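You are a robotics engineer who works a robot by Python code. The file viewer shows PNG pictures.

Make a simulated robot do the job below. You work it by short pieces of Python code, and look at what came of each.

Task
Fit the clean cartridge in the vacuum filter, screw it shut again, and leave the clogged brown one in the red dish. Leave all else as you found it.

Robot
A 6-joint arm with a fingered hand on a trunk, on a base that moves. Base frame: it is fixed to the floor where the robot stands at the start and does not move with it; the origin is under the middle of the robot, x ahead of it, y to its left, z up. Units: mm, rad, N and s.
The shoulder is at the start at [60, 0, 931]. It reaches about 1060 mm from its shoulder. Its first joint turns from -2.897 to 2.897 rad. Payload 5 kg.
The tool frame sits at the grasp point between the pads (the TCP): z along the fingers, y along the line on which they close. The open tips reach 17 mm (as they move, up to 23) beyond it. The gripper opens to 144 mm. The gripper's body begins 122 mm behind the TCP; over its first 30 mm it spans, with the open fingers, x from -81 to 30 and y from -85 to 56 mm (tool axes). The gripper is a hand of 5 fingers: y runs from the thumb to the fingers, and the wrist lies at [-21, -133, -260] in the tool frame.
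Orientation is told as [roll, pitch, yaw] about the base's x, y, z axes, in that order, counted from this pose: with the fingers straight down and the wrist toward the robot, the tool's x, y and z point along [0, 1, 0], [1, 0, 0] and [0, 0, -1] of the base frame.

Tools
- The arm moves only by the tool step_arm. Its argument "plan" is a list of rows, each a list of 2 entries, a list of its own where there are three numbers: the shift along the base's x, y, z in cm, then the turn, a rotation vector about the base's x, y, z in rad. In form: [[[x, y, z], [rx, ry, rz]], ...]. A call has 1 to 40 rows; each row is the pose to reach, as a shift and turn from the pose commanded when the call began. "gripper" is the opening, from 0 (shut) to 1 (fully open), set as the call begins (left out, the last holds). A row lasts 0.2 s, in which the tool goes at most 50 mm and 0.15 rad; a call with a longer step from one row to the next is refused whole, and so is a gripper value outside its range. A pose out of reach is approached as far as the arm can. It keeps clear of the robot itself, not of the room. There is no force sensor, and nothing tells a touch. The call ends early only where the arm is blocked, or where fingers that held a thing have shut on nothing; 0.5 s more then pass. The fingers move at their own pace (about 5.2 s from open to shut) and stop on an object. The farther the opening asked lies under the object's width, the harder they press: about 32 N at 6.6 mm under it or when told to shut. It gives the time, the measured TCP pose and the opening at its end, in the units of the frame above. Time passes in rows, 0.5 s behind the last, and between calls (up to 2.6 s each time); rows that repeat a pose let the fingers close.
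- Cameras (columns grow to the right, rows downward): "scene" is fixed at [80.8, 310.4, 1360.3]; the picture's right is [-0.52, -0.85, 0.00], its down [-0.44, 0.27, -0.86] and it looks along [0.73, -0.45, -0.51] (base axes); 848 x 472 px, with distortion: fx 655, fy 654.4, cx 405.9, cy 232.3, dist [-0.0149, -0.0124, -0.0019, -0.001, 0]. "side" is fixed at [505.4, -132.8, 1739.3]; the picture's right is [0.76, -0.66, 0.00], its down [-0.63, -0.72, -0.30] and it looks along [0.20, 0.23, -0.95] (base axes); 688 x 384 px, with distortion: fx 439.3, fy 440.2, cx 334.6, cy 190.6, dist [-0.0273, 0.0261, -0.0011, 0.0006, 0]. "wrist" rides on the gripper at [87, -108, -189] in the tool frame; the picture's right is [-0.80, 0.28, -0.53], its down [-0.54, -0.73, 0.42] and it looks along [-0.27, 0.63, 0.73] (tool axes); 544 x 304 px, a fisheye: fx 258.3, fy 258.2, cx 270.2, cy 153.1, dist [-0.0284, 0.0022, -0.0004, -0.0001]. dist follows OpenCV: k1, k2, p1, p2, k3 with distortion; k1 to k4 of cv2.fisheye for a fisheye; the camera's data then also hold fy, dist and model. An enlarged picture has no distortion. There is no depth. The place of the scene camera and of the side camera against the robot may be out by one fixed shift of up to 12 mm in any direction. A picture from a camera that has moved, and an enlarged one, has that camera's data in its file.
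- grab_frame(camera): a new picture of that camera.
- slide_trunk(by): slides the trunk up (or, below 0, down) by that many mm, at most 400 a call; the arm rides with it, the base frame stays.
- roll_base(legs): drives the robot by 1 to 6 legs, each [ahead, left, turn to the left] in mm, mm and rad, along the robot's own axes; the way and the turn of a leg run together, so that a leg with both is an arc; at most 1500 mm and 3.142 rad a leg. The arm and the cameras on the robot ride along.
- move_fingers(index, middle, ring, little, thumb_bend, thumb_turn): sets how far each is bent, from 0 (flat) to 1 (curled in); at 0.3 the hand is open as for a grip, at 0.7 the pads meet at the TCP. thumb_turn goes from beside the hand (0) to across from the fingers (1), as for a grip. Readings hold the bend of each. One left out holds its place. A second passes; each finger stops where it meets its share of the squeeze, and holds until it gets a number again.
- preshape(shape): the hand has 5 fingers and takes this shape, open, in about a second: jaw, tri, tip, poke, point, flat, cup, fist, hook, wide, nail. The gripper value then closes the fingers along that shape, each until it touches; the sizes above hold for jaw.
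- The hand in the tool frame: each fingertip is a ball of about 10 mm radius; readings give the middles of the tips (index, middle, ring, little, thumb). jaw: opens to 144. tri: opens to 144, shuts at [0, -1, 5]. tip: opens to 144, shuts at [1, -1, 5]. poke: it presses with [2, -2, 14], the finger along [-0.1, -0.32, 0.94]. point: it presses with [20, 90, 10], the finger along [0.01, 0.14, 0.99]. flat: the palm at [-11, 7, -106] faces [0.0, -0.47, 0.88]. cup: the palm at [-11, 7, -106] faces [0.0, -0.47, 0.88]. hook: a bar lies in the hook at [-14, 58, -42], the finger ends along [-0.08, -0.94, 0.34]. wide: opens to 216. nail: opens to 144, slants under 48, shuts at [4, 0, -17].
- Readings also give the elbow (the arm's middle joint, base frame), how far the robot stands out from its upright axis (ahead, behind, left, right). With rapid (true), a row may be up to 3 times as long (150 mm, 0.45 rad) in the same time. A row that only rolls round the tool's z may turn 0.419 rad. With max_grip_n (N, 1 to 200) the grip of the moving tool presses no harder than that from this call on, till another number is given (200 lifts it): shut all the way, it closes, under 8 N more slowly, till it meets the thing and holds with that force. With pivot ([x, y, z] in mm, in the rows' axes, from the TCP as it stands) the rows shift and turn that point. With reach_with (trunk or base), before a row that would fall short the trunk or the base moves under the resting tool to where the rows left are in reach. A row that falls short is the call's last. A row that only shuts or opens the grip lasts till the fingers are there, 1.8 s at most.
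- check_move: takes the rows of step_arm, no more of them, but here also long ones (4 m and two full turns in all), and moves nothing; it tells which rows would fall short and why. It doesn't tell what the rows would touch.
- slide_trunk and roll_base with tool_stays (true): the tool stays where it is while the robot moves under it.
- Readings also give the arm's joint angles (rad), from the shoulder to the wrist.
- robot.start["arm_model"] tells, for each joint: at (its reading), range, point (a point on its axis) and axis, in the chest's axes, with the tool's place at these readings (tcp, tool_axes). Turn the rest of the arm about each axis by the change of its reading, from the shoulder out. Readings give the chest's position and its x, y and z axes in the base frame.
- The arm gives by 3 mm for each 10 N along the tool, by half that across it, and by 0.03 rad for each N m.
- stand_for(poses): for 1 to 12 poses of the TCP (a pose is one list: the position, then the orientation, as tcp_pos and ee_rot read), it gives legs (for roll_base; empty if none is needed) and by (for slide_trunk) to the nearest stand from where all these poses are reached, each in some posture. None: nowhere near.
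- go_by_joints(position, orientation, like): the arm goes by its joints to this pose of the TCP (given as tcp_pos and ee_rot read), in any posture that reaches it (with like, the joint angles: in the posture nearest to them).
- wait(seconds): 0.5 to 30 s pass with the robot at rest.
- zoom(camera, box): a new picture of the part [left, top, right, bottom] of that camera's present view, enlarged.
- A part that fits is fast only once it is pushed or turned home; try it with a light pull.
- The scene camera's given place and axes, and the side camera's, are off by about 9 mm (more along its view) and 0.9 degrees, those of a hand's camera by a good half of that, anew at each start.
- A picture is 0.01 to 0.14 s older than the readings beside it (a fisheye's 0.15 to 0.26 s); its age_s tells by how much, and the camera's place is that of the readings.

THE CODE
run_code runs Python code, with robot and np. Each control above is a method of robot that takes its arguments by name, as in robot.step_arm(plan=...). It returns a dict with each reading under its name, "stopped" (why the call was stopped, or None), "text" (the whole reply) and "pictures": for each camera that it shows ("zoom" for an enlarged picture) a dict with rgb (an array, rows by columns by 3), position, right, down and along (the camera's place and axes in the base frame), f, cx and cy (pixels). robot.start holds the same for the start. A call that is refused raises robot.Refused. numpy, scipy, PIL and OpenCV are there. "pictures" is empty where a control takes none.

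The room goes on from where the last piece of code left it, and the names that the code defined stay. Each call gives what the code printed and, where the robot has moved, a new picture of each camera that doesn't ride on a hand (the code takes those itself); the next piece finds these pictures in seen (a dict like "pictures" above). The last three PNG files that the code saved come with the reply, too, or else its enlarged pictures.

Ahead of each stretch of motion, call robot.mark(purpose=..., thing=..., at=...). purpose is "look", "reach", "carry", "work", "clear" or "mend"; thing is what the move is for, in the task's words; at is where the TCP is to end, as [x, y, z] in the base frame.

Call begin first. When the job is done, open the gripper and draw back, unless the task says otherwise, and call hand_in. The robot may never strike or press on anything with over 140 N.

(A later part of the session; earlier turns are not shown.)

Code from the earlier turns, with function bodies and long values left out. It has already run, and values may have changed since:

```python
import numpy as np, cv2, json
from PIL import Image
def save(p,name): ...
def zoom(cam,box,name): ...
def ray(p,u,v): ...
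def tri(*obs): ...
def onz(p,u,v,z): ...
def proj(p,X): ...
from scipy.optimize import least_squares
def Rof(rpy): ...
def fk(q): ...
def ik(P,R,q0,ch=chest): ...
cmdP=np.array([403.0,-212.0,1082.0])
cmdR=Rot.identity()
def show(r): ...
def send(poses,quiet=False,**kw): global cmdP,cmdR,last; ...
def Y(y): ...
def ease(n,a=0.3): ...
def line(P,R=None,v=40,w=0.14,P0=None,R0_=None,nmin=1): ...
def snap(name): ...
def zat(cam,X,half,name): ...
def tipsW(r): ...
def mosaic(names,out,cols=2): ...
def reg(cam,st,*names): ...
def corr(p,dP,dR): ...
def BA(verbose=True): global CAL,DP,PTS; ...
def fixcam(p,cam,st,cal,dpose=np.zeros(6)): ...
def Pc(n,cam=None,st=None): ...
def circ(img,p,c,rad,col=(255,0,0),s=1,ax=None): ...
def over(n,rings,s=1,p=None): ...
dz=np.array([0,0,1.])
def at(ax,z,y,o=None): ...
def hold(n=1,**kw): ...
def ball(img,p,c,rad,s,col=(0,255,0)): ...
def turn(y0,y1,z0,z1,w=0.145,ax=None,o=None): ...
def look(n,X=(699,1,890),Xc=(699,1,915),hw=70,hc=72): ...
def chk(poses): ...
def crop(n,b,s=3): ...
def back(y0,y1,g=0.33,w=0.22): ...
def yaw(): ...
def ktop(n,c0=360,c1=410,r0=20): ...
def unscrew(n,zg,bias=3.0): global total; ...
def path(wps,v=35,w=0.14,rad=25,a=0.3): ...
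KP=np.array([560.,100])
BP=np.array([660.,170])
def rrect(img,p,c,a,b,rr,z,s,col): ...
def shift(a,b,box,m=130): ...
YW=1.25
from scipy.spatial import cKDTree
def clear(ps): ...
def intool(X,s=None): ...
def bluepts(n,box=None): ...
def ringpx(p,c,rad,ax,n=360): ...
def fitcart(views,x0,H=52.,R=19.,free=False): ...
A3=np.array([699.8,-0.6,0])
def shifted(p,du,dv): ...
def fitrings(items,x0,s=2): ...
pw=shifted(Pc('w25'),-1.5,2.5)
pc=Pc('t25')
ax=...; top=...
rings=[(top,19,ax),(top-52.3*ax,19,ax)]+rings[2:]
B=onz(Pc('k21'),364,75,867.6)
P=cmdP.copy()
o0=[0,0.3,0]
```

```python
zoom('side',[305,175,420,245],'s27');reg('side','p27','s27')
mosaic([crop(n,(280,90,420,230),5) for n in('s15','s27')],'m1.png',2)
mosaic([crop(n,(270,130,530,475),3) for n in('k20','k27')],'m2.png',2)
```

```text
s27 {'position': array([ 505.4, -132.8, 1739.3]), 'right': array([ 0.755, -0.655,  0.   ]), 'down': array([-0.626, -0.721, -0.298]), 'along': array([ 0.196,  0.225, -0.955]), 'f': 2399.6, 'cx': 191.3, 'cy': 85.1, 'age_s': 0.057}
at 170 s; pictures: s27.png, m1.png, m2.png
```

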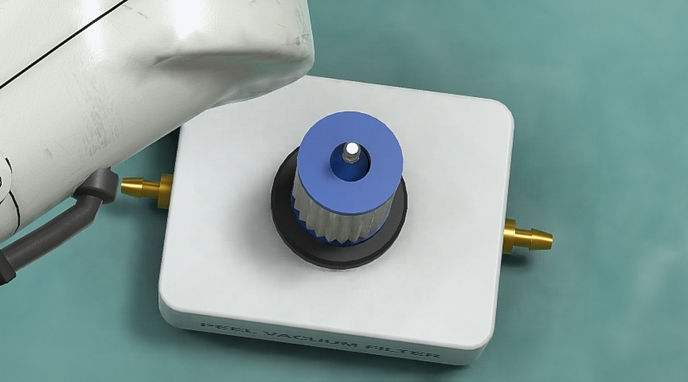

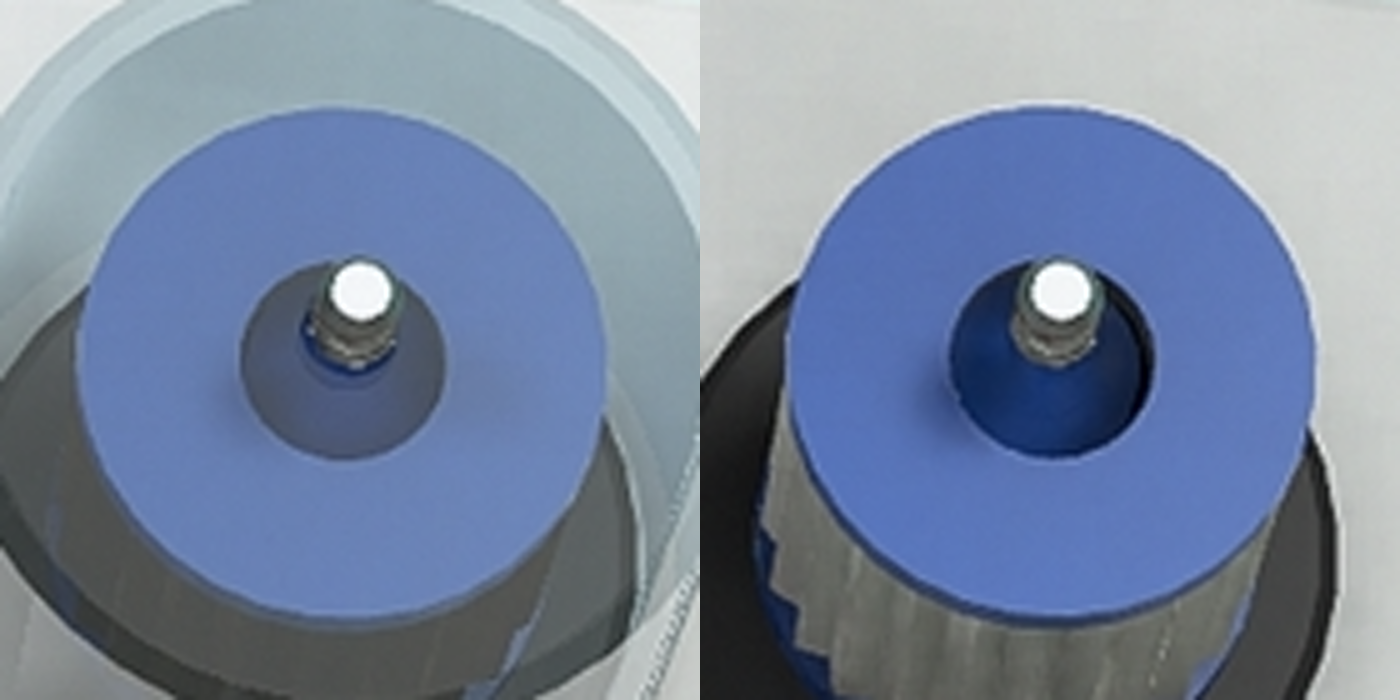

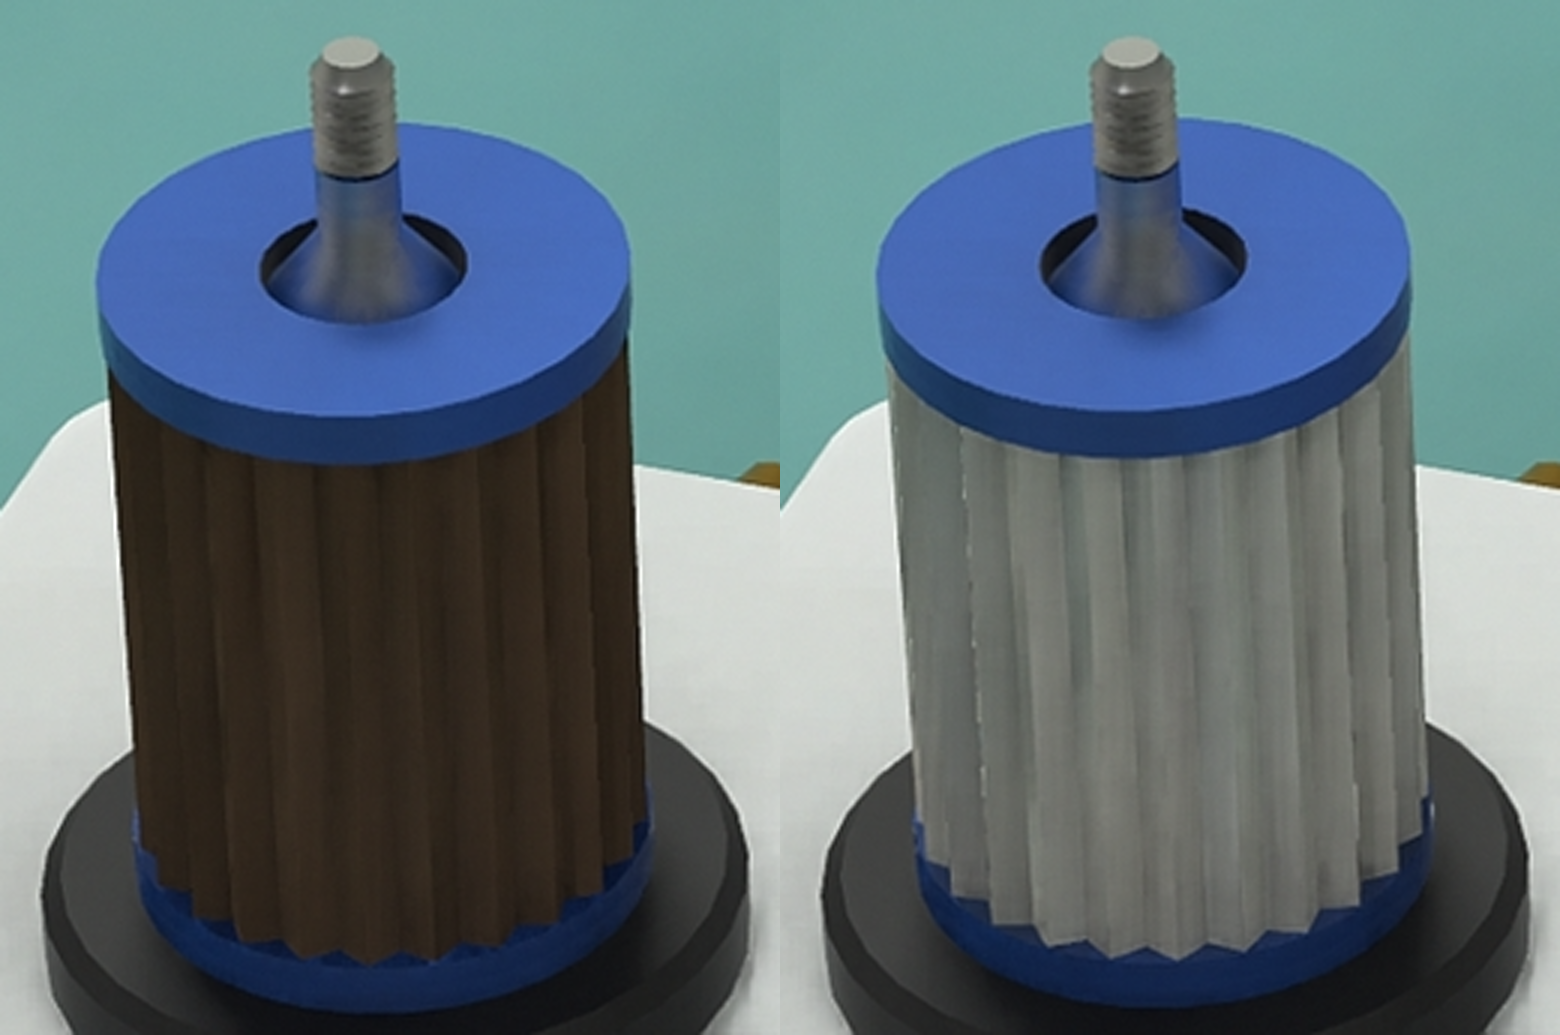

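```python
r=hold(1,gripper=0.0,max_grip_n=12)
assert 46<r['gripper_width']<58
robot.mark(purpose='carry',thing='clear bowl of the vacuum filter',at=[699.3,-0.9,888])
P=cmdP.copy();T_=np.array([699.3,-0.9])
r=send(path([([P[0],P[1],1003],YW),([*T_,1003],YW),([*T_,905],YW)],v=30,rad=20))
look('28',X=(699,0,890),Xc=(699,0,895))
zat('scene',(699,1,915),72,'k28');reg('scene','p28','k28')
```

```text
t 172.2 tcp [662.0, 171.4, 853.4] rot [-0.004, 0.0, 1.25] w 50.3 stopped None
   tips [[11.9, 33.9, 6.4], [-13.1, 33.0, 4.0], [-34.8, -10.5, -87.4], [-51.8, -8.3, -95.5], [0.0, -38.7, 4.1]] bend [0.56, 0.57, 0.99, 1.0, 0.55, 1.0] | cmd [661.7 170.1 852. ] [0.   0.   1.25]
t 176.7 tcp [698.7, -0.1, 904.4] rot [0.003, -0.001, 1.249] w 49.5 stopped None
   tips [[11.9, 33.9, 6.4], [-12.1, 32.4, 5.7], [-36.5, -6.5, -93.5], [-53.2, -8.1, -99.6], [0.0, -38.7, 4.1]] bend [0.56, 0.57, 1.0, 1.0, 0.55, 1.0] | cmd [699.3  -0.9 905. ] [0.   0.   1.25]
at 177 s; pictures: scene, side, w28.png, c28.png, k28.png
```

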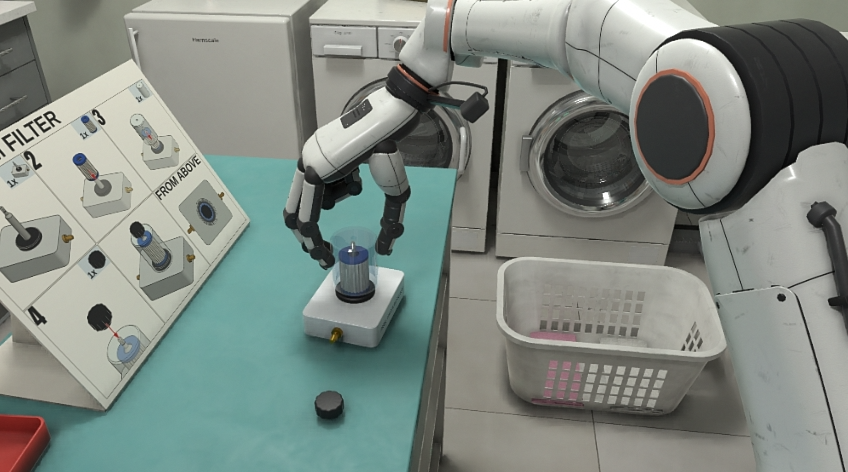

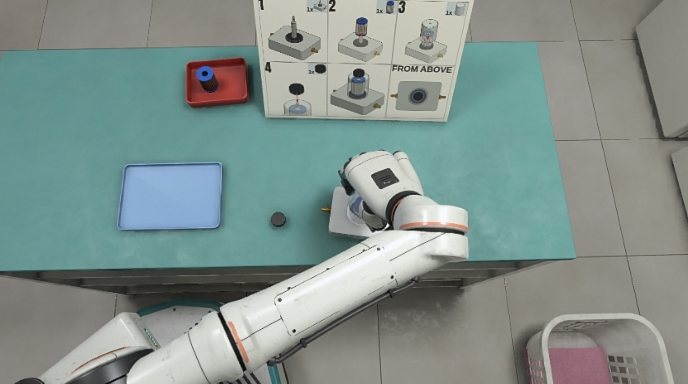

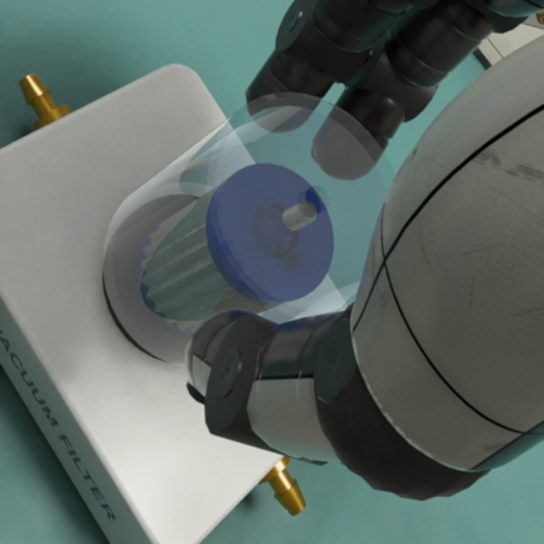

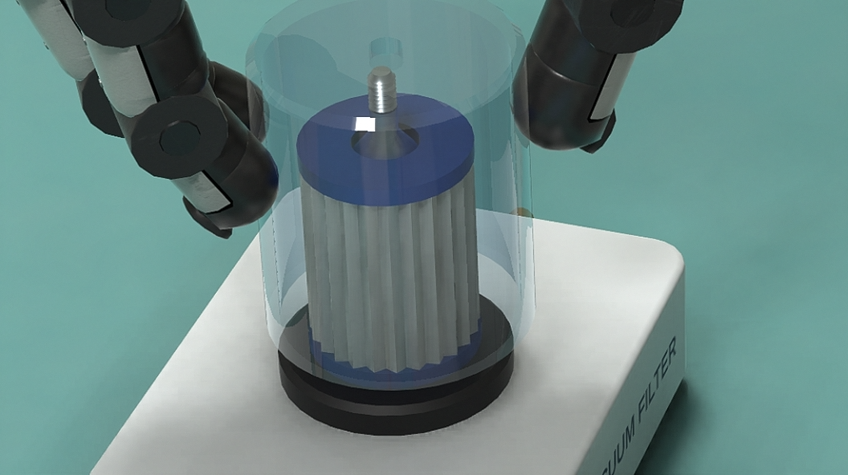

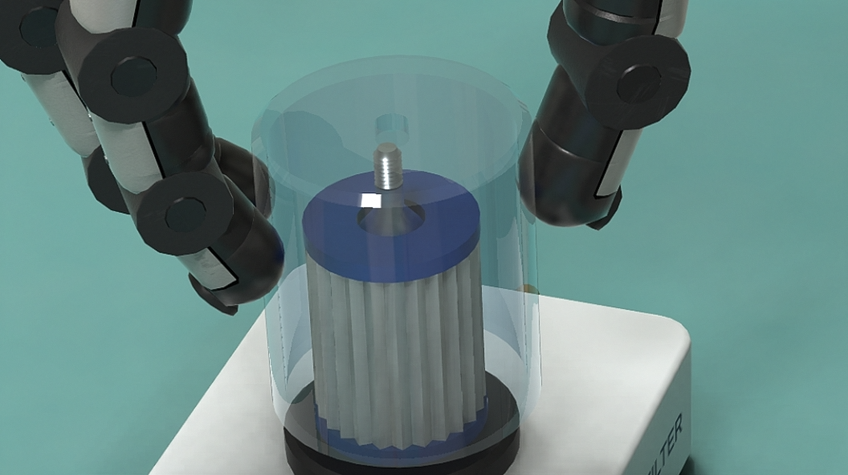

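```python
zat('wrist',(700,0,912),40,'w28z');reg('wrist','p28','w28z')
def enh(im,lo=1,hi=99):
    im=cv2.GaussianBlur(im,(0,0),1.5).astype(float);a,b=np.percentile(im,[lo,hi]);return np.clip((im-a)/(b-a)*255,0,255).astype(np.uint8)
u,v=proj(Pc('w28z'),(700,-0.6,914)).astype(int);bw=(u-50,v-50,u+50,v+50);print(bw)
mosaic([enh(crop('k28',(340,100,440,200),8)),enh(crop('w28z',bw,8))],'m1.png')
rg=[(A3+919.5*dz,3.6),(A3+917*dz,29.3),(A3+851.5*dz,29.3),(A3+913*dz,2.2)]
Image.fromarray(over('w28',rg,2)).save('a.png');Image.fromarray(over('c28',rg,2)).save('b.png')
```

```text
(np.int64(193), np.int64(180), np.int64(293), np.int64(280))
at 177 s; pictures: m1.png, a.png, b.png
```

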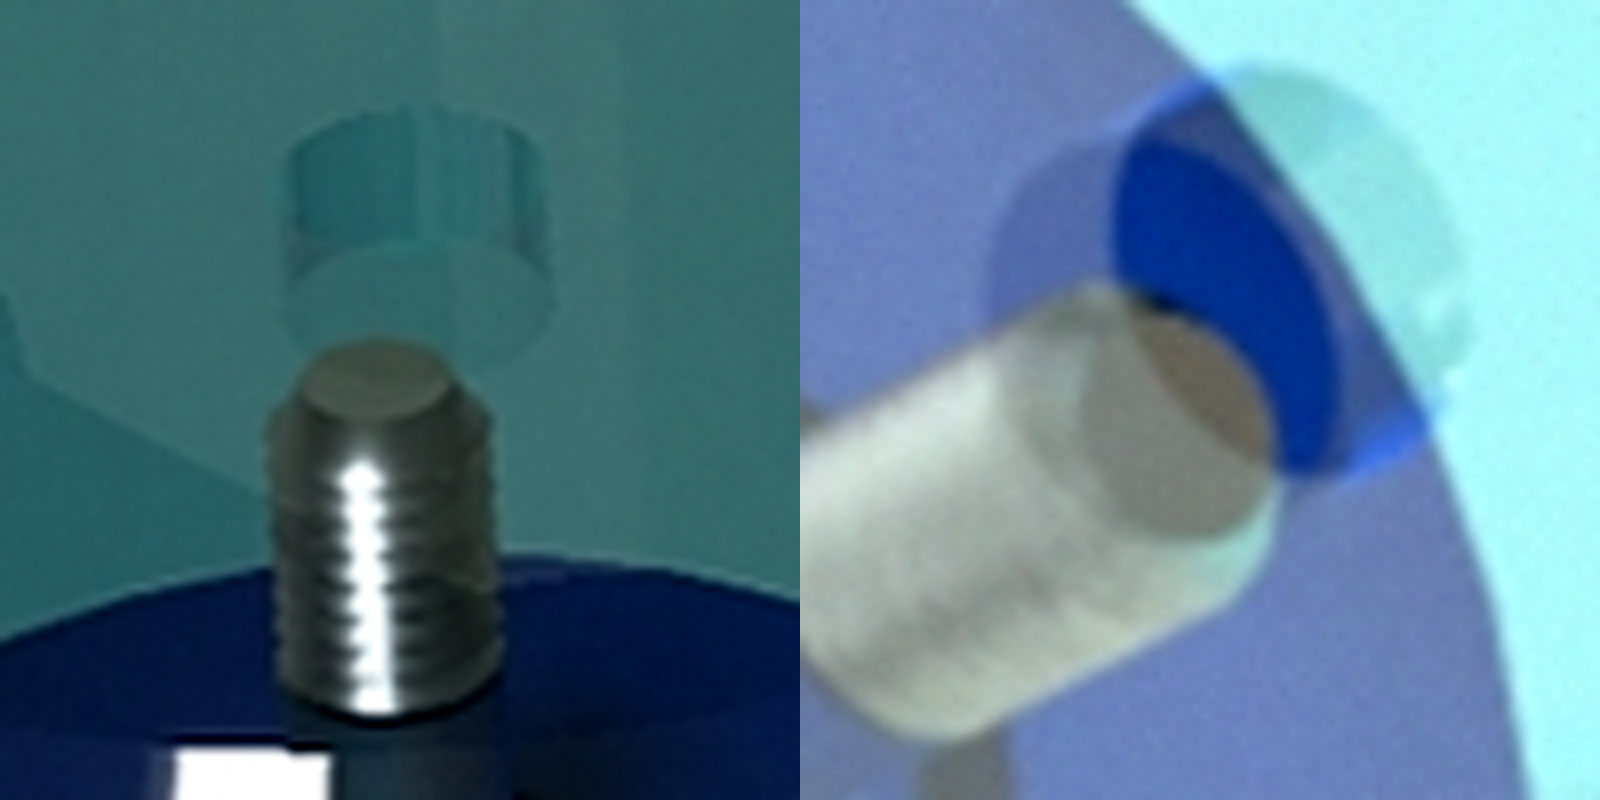

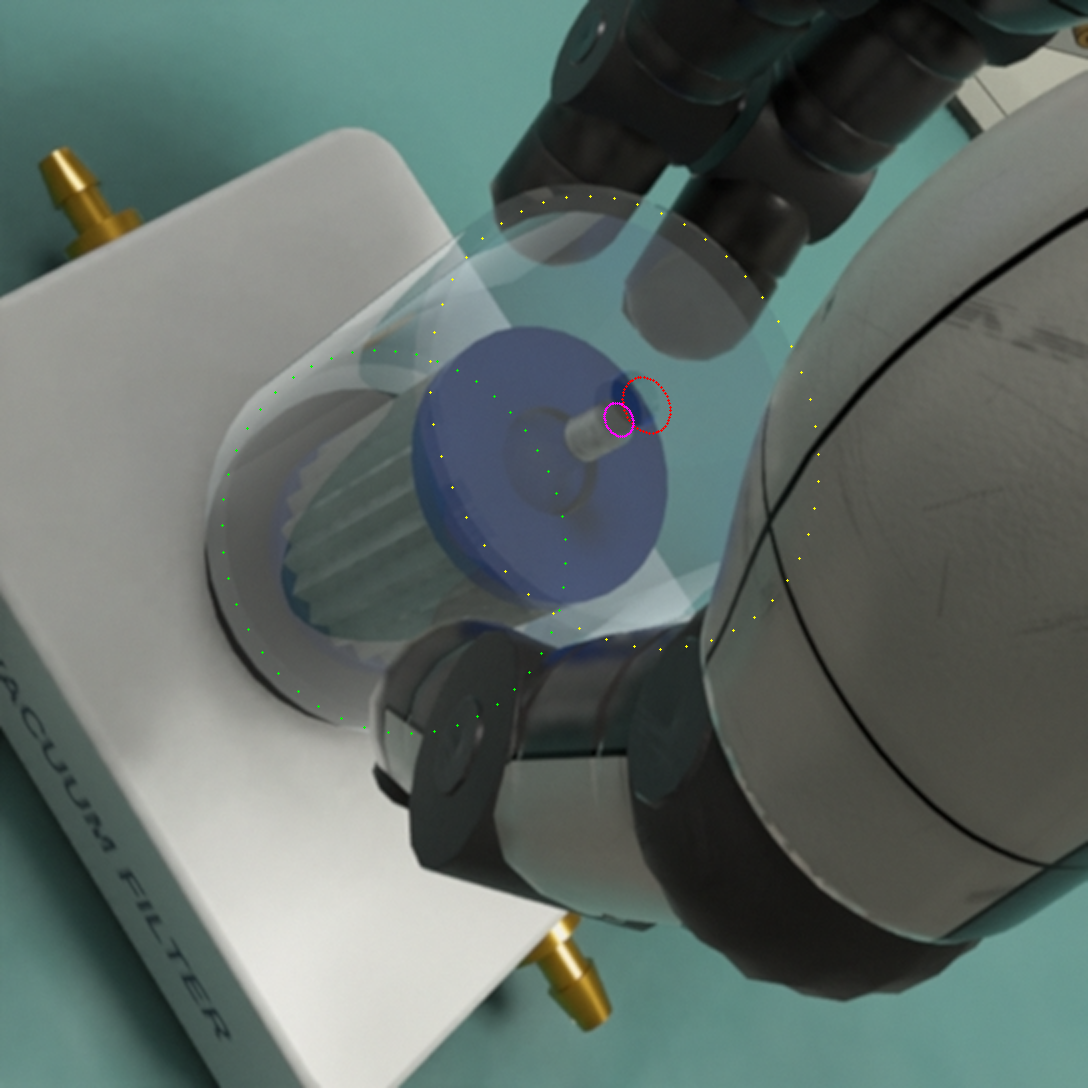

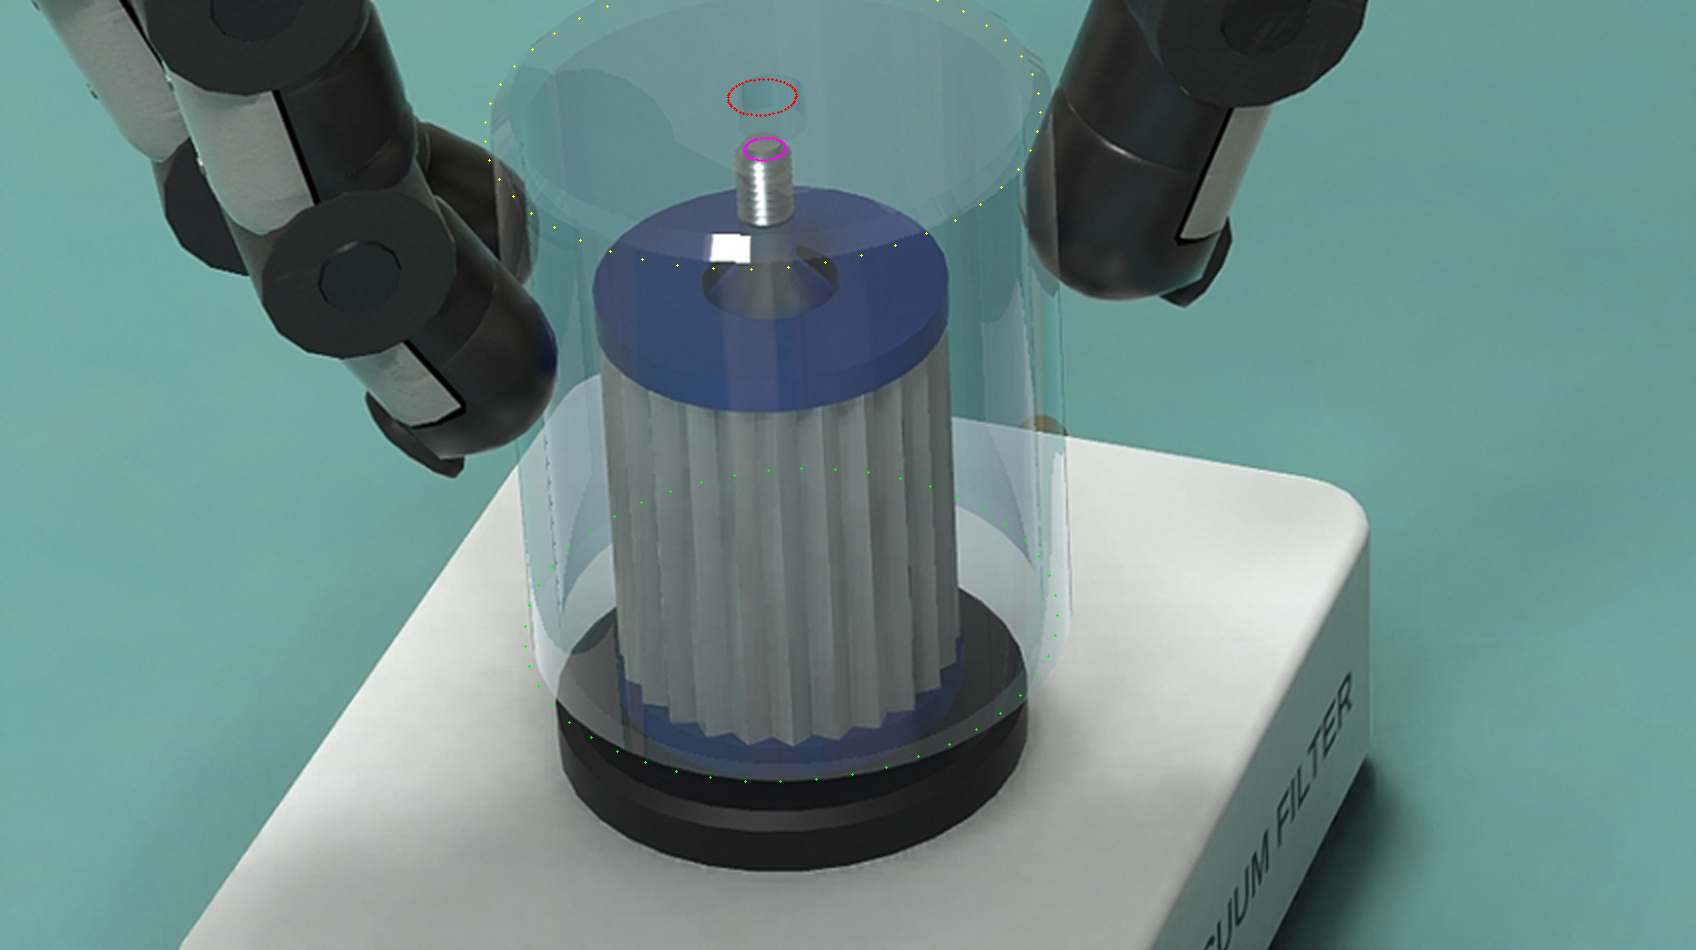

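```python
def uc(b,s,u,v): return b[0]+(u+0.5)/s-0.5,b[1]+(v+0.5)/s-0.5
bk=(340,100)
st_=tri((Pc('k28'),*uc(bk,8,377,378)),(Pc('w28z'),*uc(bw,8,378,424)))
lo=tri((Pc('k28'),*uc(bk,8,418,312)),(Pc('w28z'),*uc(bw,8,362,335)))
up=tri((Pc('k28'),*uc(bk,8,413,180)),(Pc('w28z'),*uc(bw,8,492,268)))
print(st_,lo,up);d=st_[0]-(lo[0]+up[0])/2;print(d)
assert np.linalg.norm(d[:2])<2.5
r=send([(cmdP+[d[0],d[1],-0.5],cmdR),(cmdP+[d[0],d[1],-2.0],cmdR)])
snap('p29');zat('scene',(699,1,915),72,'k29');reg('scene','p29','k29');zat('wrist',(700,0,912),40,'w29z');reg('wrist','p29','w29z')
u,v=proj(Pc('w29z'),(700,-0.6,914)).astype(int);bw=(u-50,v-50,u+50,v+50)
mosaic([enh(crop('k29',(340,100,440,200),8)),enh(crop('w29z',bw,8))],'m1.png')
```

```text
(array([699.9,  -0.7, 913.7]), [0.2, 0.2]) (array([697.2,  -0.7, 917.1]), [0.2, 0.2]) (array([697.2,  -0.7, 921.2]), [0.2, 0.2])
[ 2.7   0.   -5.45]
Traceback (most recent call last):
  File "code49", line 7, in <module>
    assert np.linalg.norm(d[:2])<2.5
           ^^^^^^^^^^^^^^^^^^^^^^^^^
AssertionError
at 177 s; pictures: none, as the robot has not moved
```

```python
r=send([(cmdP+[2.4,0.05,-0.7],cmdR),(cmdP+[2.4,0.05,-2.5],cmdR)])
snap('p29');zat('scene',(699,1,915),72,'k29');reg('scene','p29','k29');zat('wrist',(700,0,912),40,'w29z');reg('wrist','p29','w29z')
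u,v=proj(Pc('w29z'),(700,-0.6,914)).astype(int);bw=(u-50,v-50,u+50,v+50)
mosaic([enh(crop('k29',(340,100,440,200),8)),enh(crop('w29z',bw,8))],'m1.png')
```

```text
t 177.4 tcp [701.9, -0.4, 902.2] rot [0.003, 0.001, 1.249] w 49.3 stopped None
   tips [[11.9, 33.9, 6.4], [-13.2, 32.9, 6.3], [-36.5, -6.5, -93.5], [-53.2, -8.1, -99.6], [0.5, -37.7, 4.6]] bend [0.56, 0.57, 1.0, 1.0, 0.55, 1.0] | cmd [701.7  -0.8 902.5] [0.   0.   1.25]
at 177 s; pictures: scene, side, k29.png, w29z.png, m1.png
```

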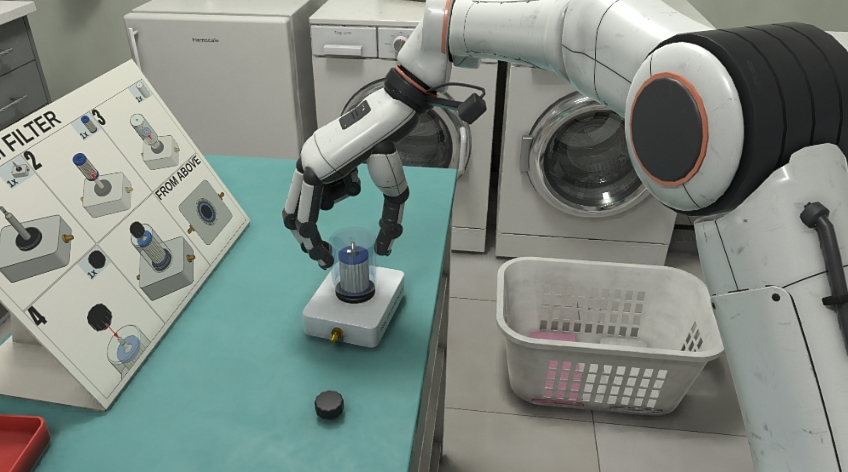

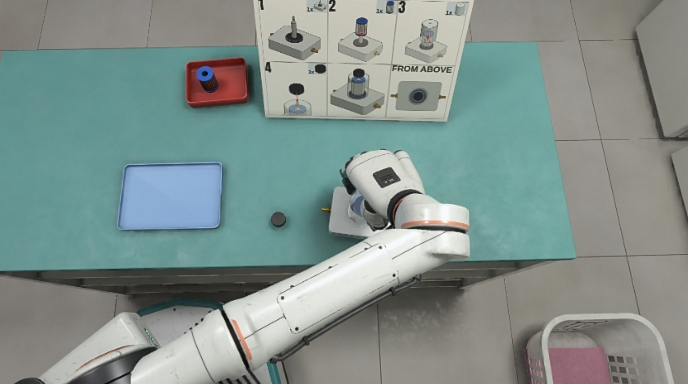

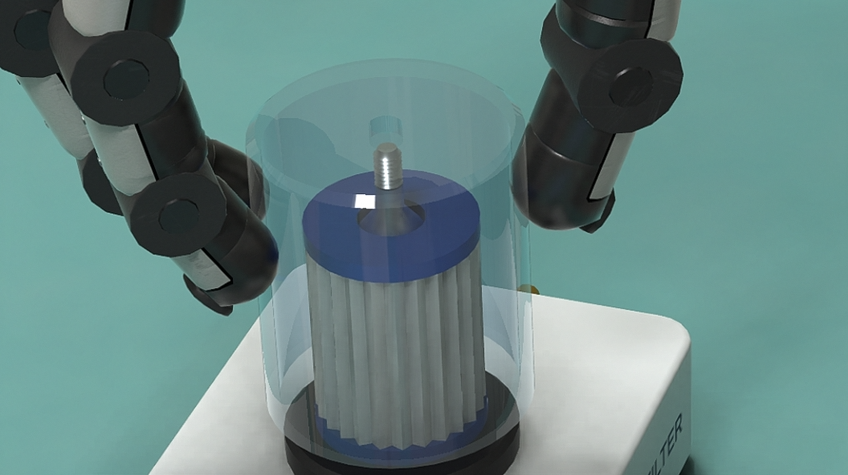

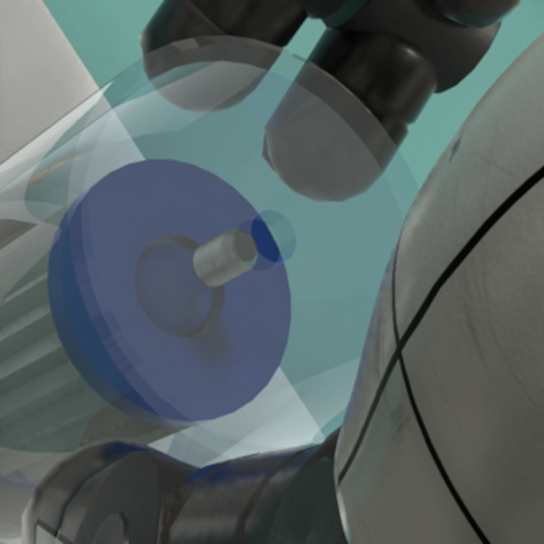

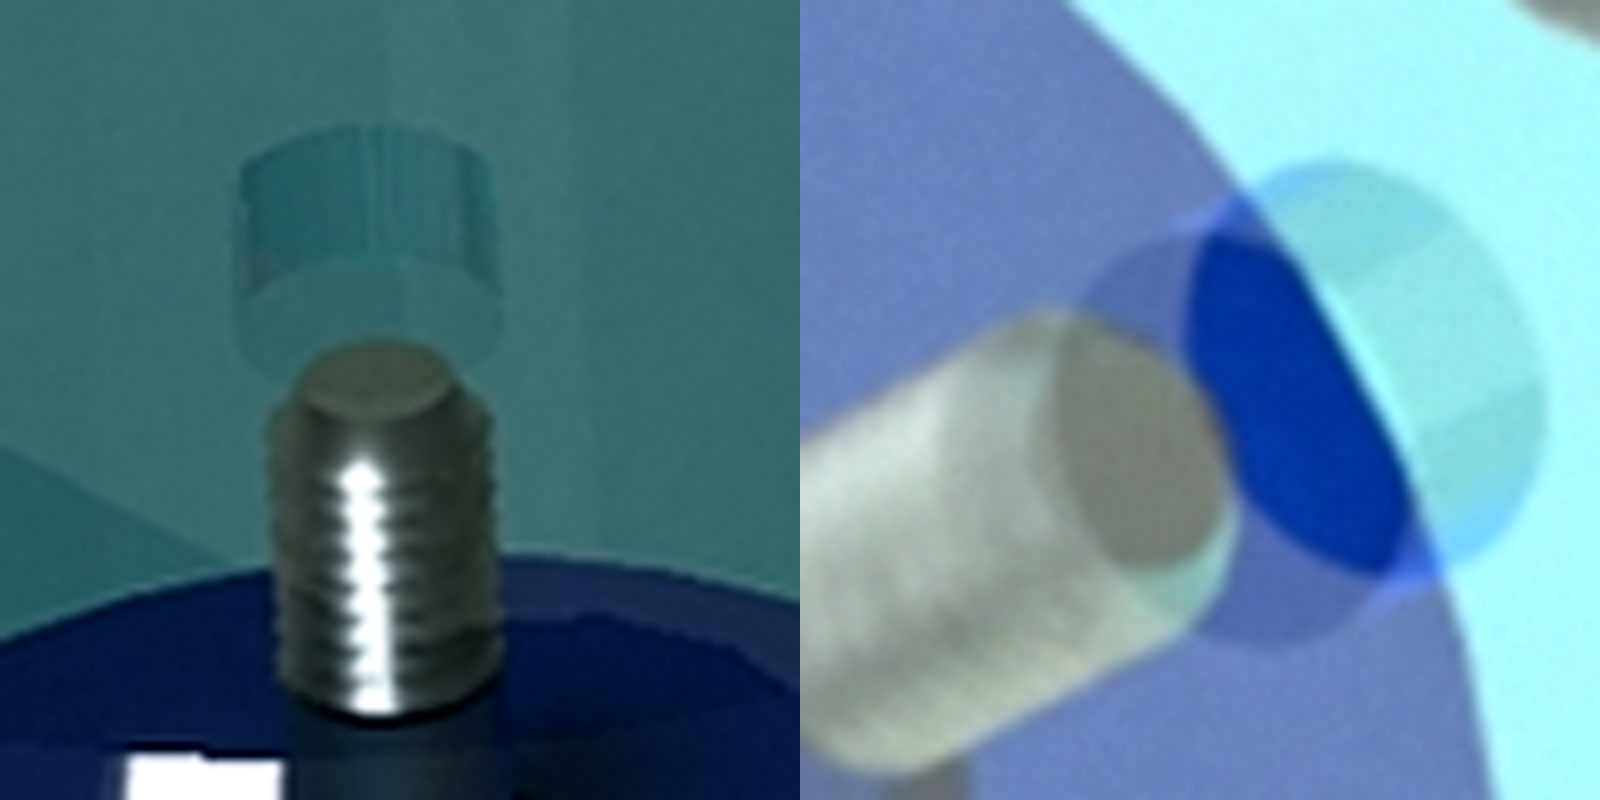

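```python
st_=tri((Pc('k29'),*uc(bk,8,377,378)),(Pc('w29z'),*uc(bw,8,333,452)))
lo=tri((Pc('k29'),*uc(bk,8,370,328)),(Pc('w29z'),*uc(bw,8,435,440)));d=st_[0]-lo[0];print(d)
P=cmdP+[0.7*d[0],0.7*d[1],0]
r=send([(np.array([P[0],P[1],z]),cmdR) for z in(901,898.5,895.5,892.5,889.5,887.5,886.5)])
look('30');mosaic([crop(n,(230,90,560,475),2) for n in('c17','c30')],'m1.png')
```

```text
[-1.   0.1 -1.2]
t 179.3 tcp [701.6, 0.1, 887.5] rot [0.001, -0.001, 1.249] w 48.7 stopped None
   tips [[11.9, 33.9, 6.4], [-13.2, 32.9, 6.3], [-36.5, -6.5, -93.5], [-53.2, -8.1, -99.6], [-0.2, -38.8, 4.3]] bend [0.57, 0.57, 1.0, 1.0, 0.55, 1.0] | cmd [701.   -0.8 886.5] [0.   0.   1.25]
at 179 s; pictures: scene, side, w30.png, c30.png, m1.png
```

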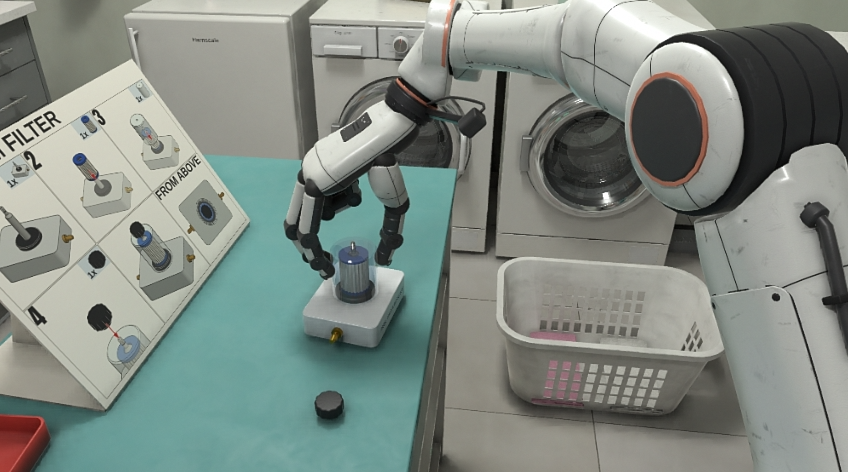

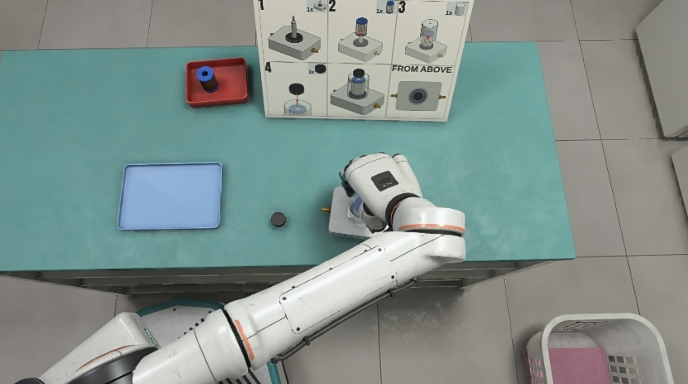

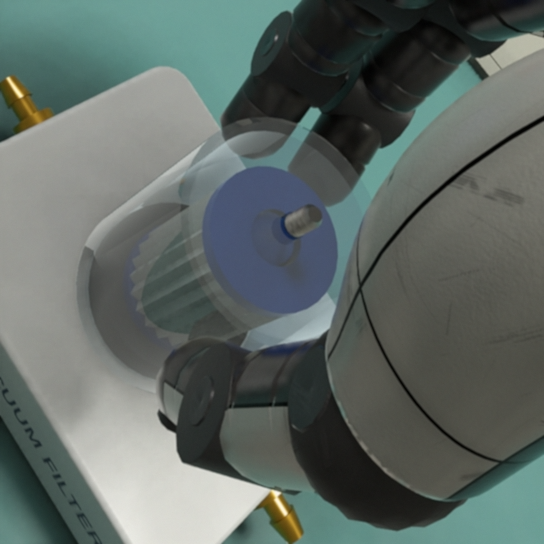

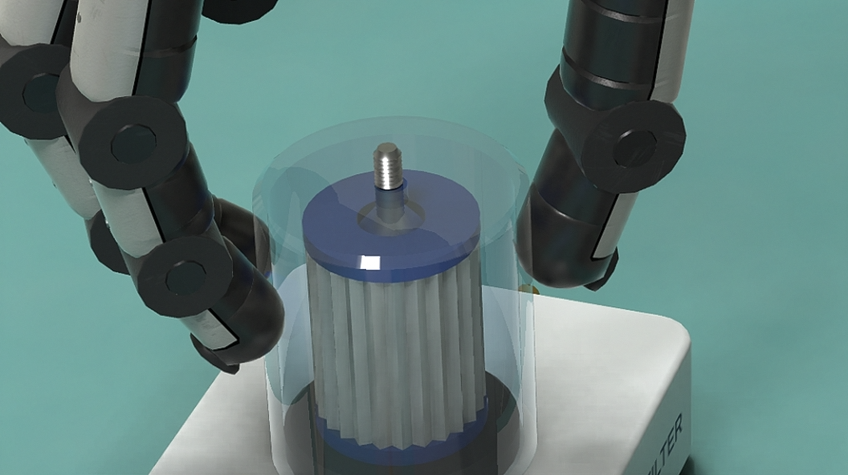

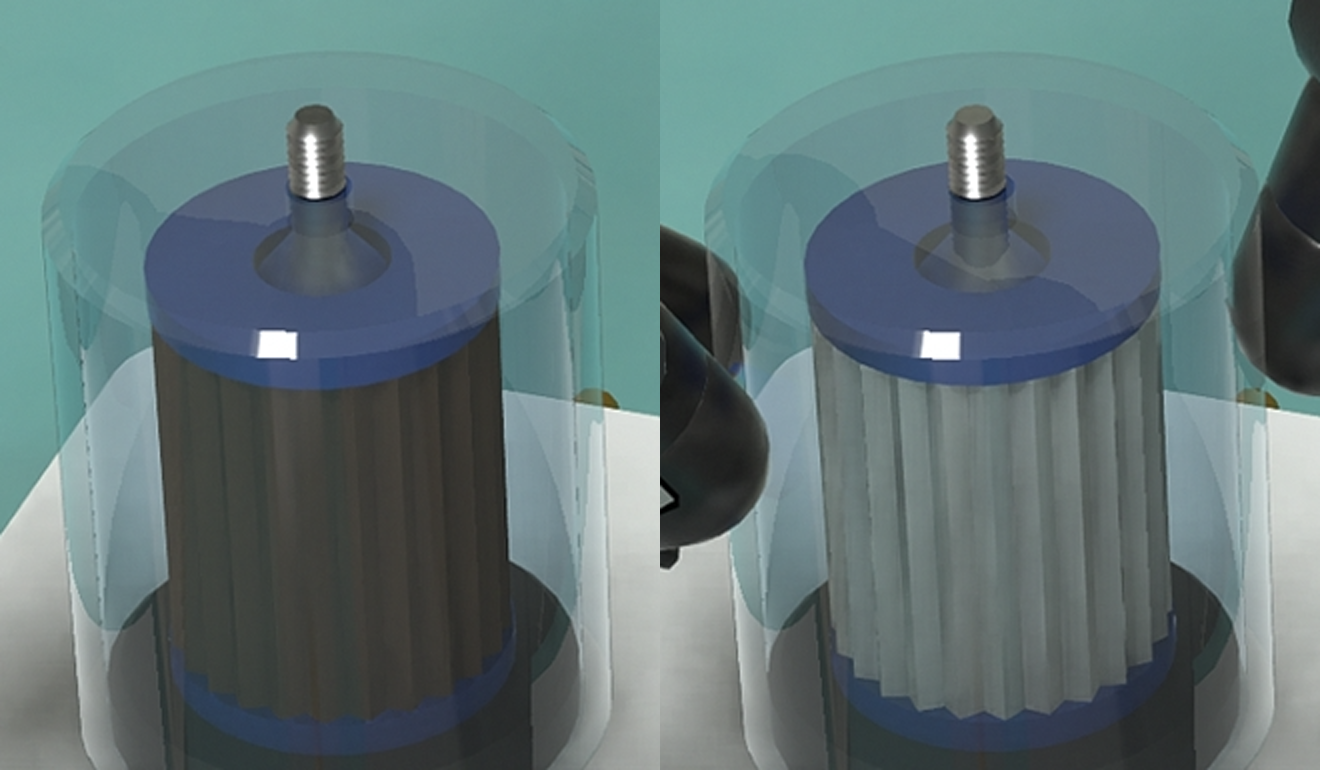

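```python
mosaic(['s23k','w26k'],'m1.png')
KN=onz(Pc('k17'),348,186,817.3);print(KN,proj(Pc('s23k'),KN),proj(Pc('w26k'),KN))
robot.mark(purpose='clear',thing='clear bowl of the vacuum filter',at=[700,-1,950])
r=send([(cmdP.copy(),cmdR)],gripper=0.48)
robot.mark(purpose='reach',thing='knob of the vacuum filter',at=[KN[0],KN[1],818])
P=cmdP.copy();o1=[0,0.8,0]
r=send(path([([P[0],P[1],955],YW),([625,62,945],YW),(at(KN,885,YW,o1),YW),(at(KN,835,YW,o1),YW)],rad=24))
look('31',X=(*KP,815),Xc=(*KP,825),hw=50);mosaic(['s23k','w26k'],'m1.png')
```

```text
[561.3 106.4 817.3] [298.359 292.591] [307.447 211.692]
t 181.0 tcp [701.6, -0.1, 887.2] rot [0.003, -0.001, 1.249] w 68.3 stopped None
   tips [[12.0, 44.7, 5.5], [-11.7, 44.1, 6.7], [-35.5, -10.7, -80.2], [-51.7, -11.0, -89.6], [0.3, -46.4, 4.4]] bend [0.51, 0.51, 0.96, 0.97, 0.52, 1.0] | cmd [701.   -0.8 886.5] [0.   0.   1.25]
t 183.9 tcp [560.3, 105.7, 835.1] rot [0.003, 0.001, 1.249] w 68.3 stopped None
   tips [[12.0, 44.7, 5.5], [-11.3, 45.4, 6.2], [-35.1, -9.6, -78.5], [-52.0, -11.0, -88.4], [0.3, -46.4, 4.4]] bend [0.51, 0.51, 0.95, 0.96, 0.52, 1.0] | cmd [561.  105.6 835. ] [0.   0.   1.25]
at 184 s; pictures: scene, side, w31.png, c31.png, m1.png
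```

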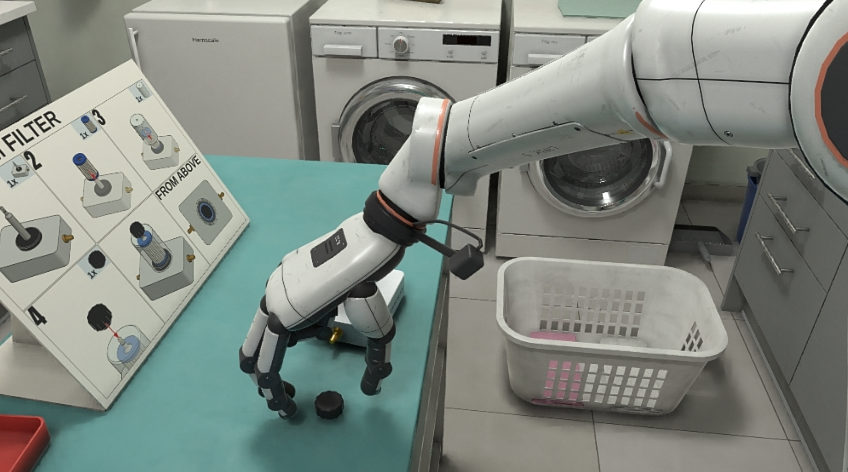

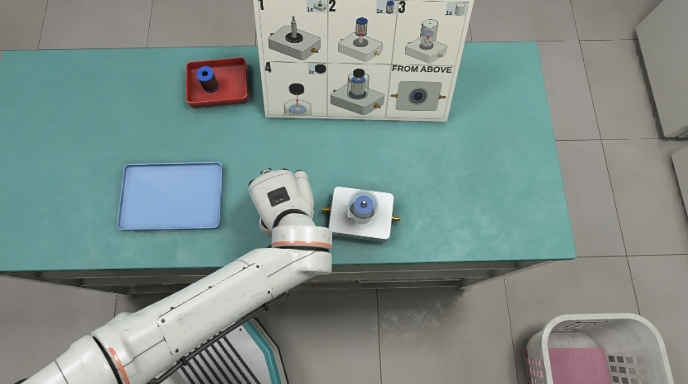

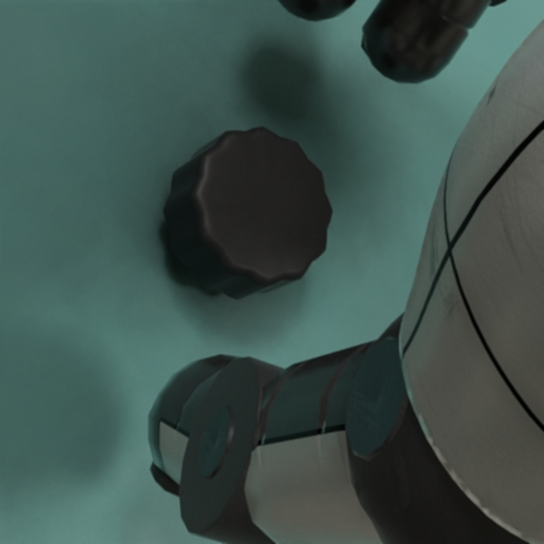

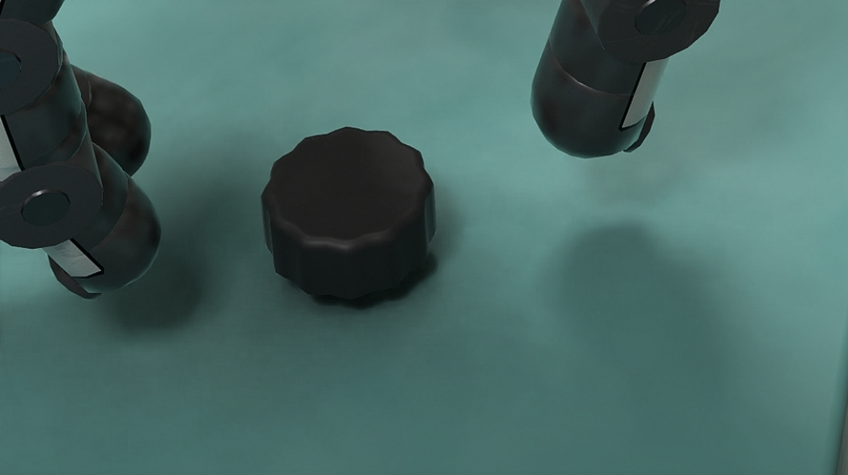

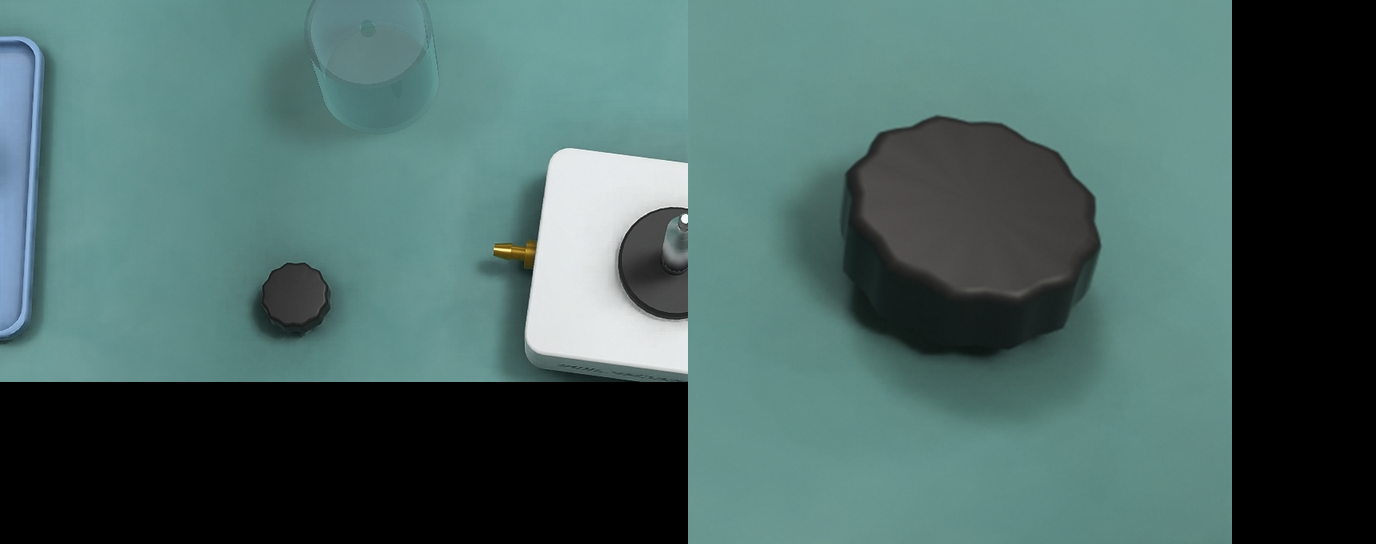

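```python
KN=tri((Pc('c31'),348,186),(Pc('w31'),264,204),(Pc('s23k'),296,294));print(KN);KN=KN[0]
r=send(line(at(KN,818.0,YW,[0,0.5,0]),v=7),gripper=0.31)
r=hold(1,gripper=0.0,max_grip_n=16)
look('32',X=(*KP,815),Xc=(*KP,825),hw=50)
```

```text
(array([560.3, 106.2, 817.5]), [0.7, 0.9, 0.4])
t 185.2 tcp [561.2, 105.4, 817.4] rot [0.003, 0.001, 1.249] w 45.4 stopped None
   tips [[11.5, 31.2, 5.3], [-13.8, 30.8, 6.1], [-35.1, -9.6, -78.5], [-52.0, -11.0, -88.4], [0.3, -32.4, 2.7]] bend [0.58, 0.58, 0.95, 0.96, 0.58, 1.0] | cmd [560.1 105.7 818. ] [0.   0.   1.25]
t 186.9 tcp [561.3, 105.3, 817.5] rot [0.003, -0.001, 1.249] w 25.6 stopped None
   tips [[12.1, 20.6, 4.8], [-11.9, 20.9, 4.6], [-35.2, -10.1, -85.5], [-51.4, -10.6, -92.7], [-0.3, -24.1, 3.9]] bend [0.64, 0.65, 0.98, 0.99, 0.62, 1.0] | cmd [560.1 105.7 818. ] [0.   0.   1.25]
at 187 s; pictures: scene, side, p32_wrist.png, w32.png, c32.png
```

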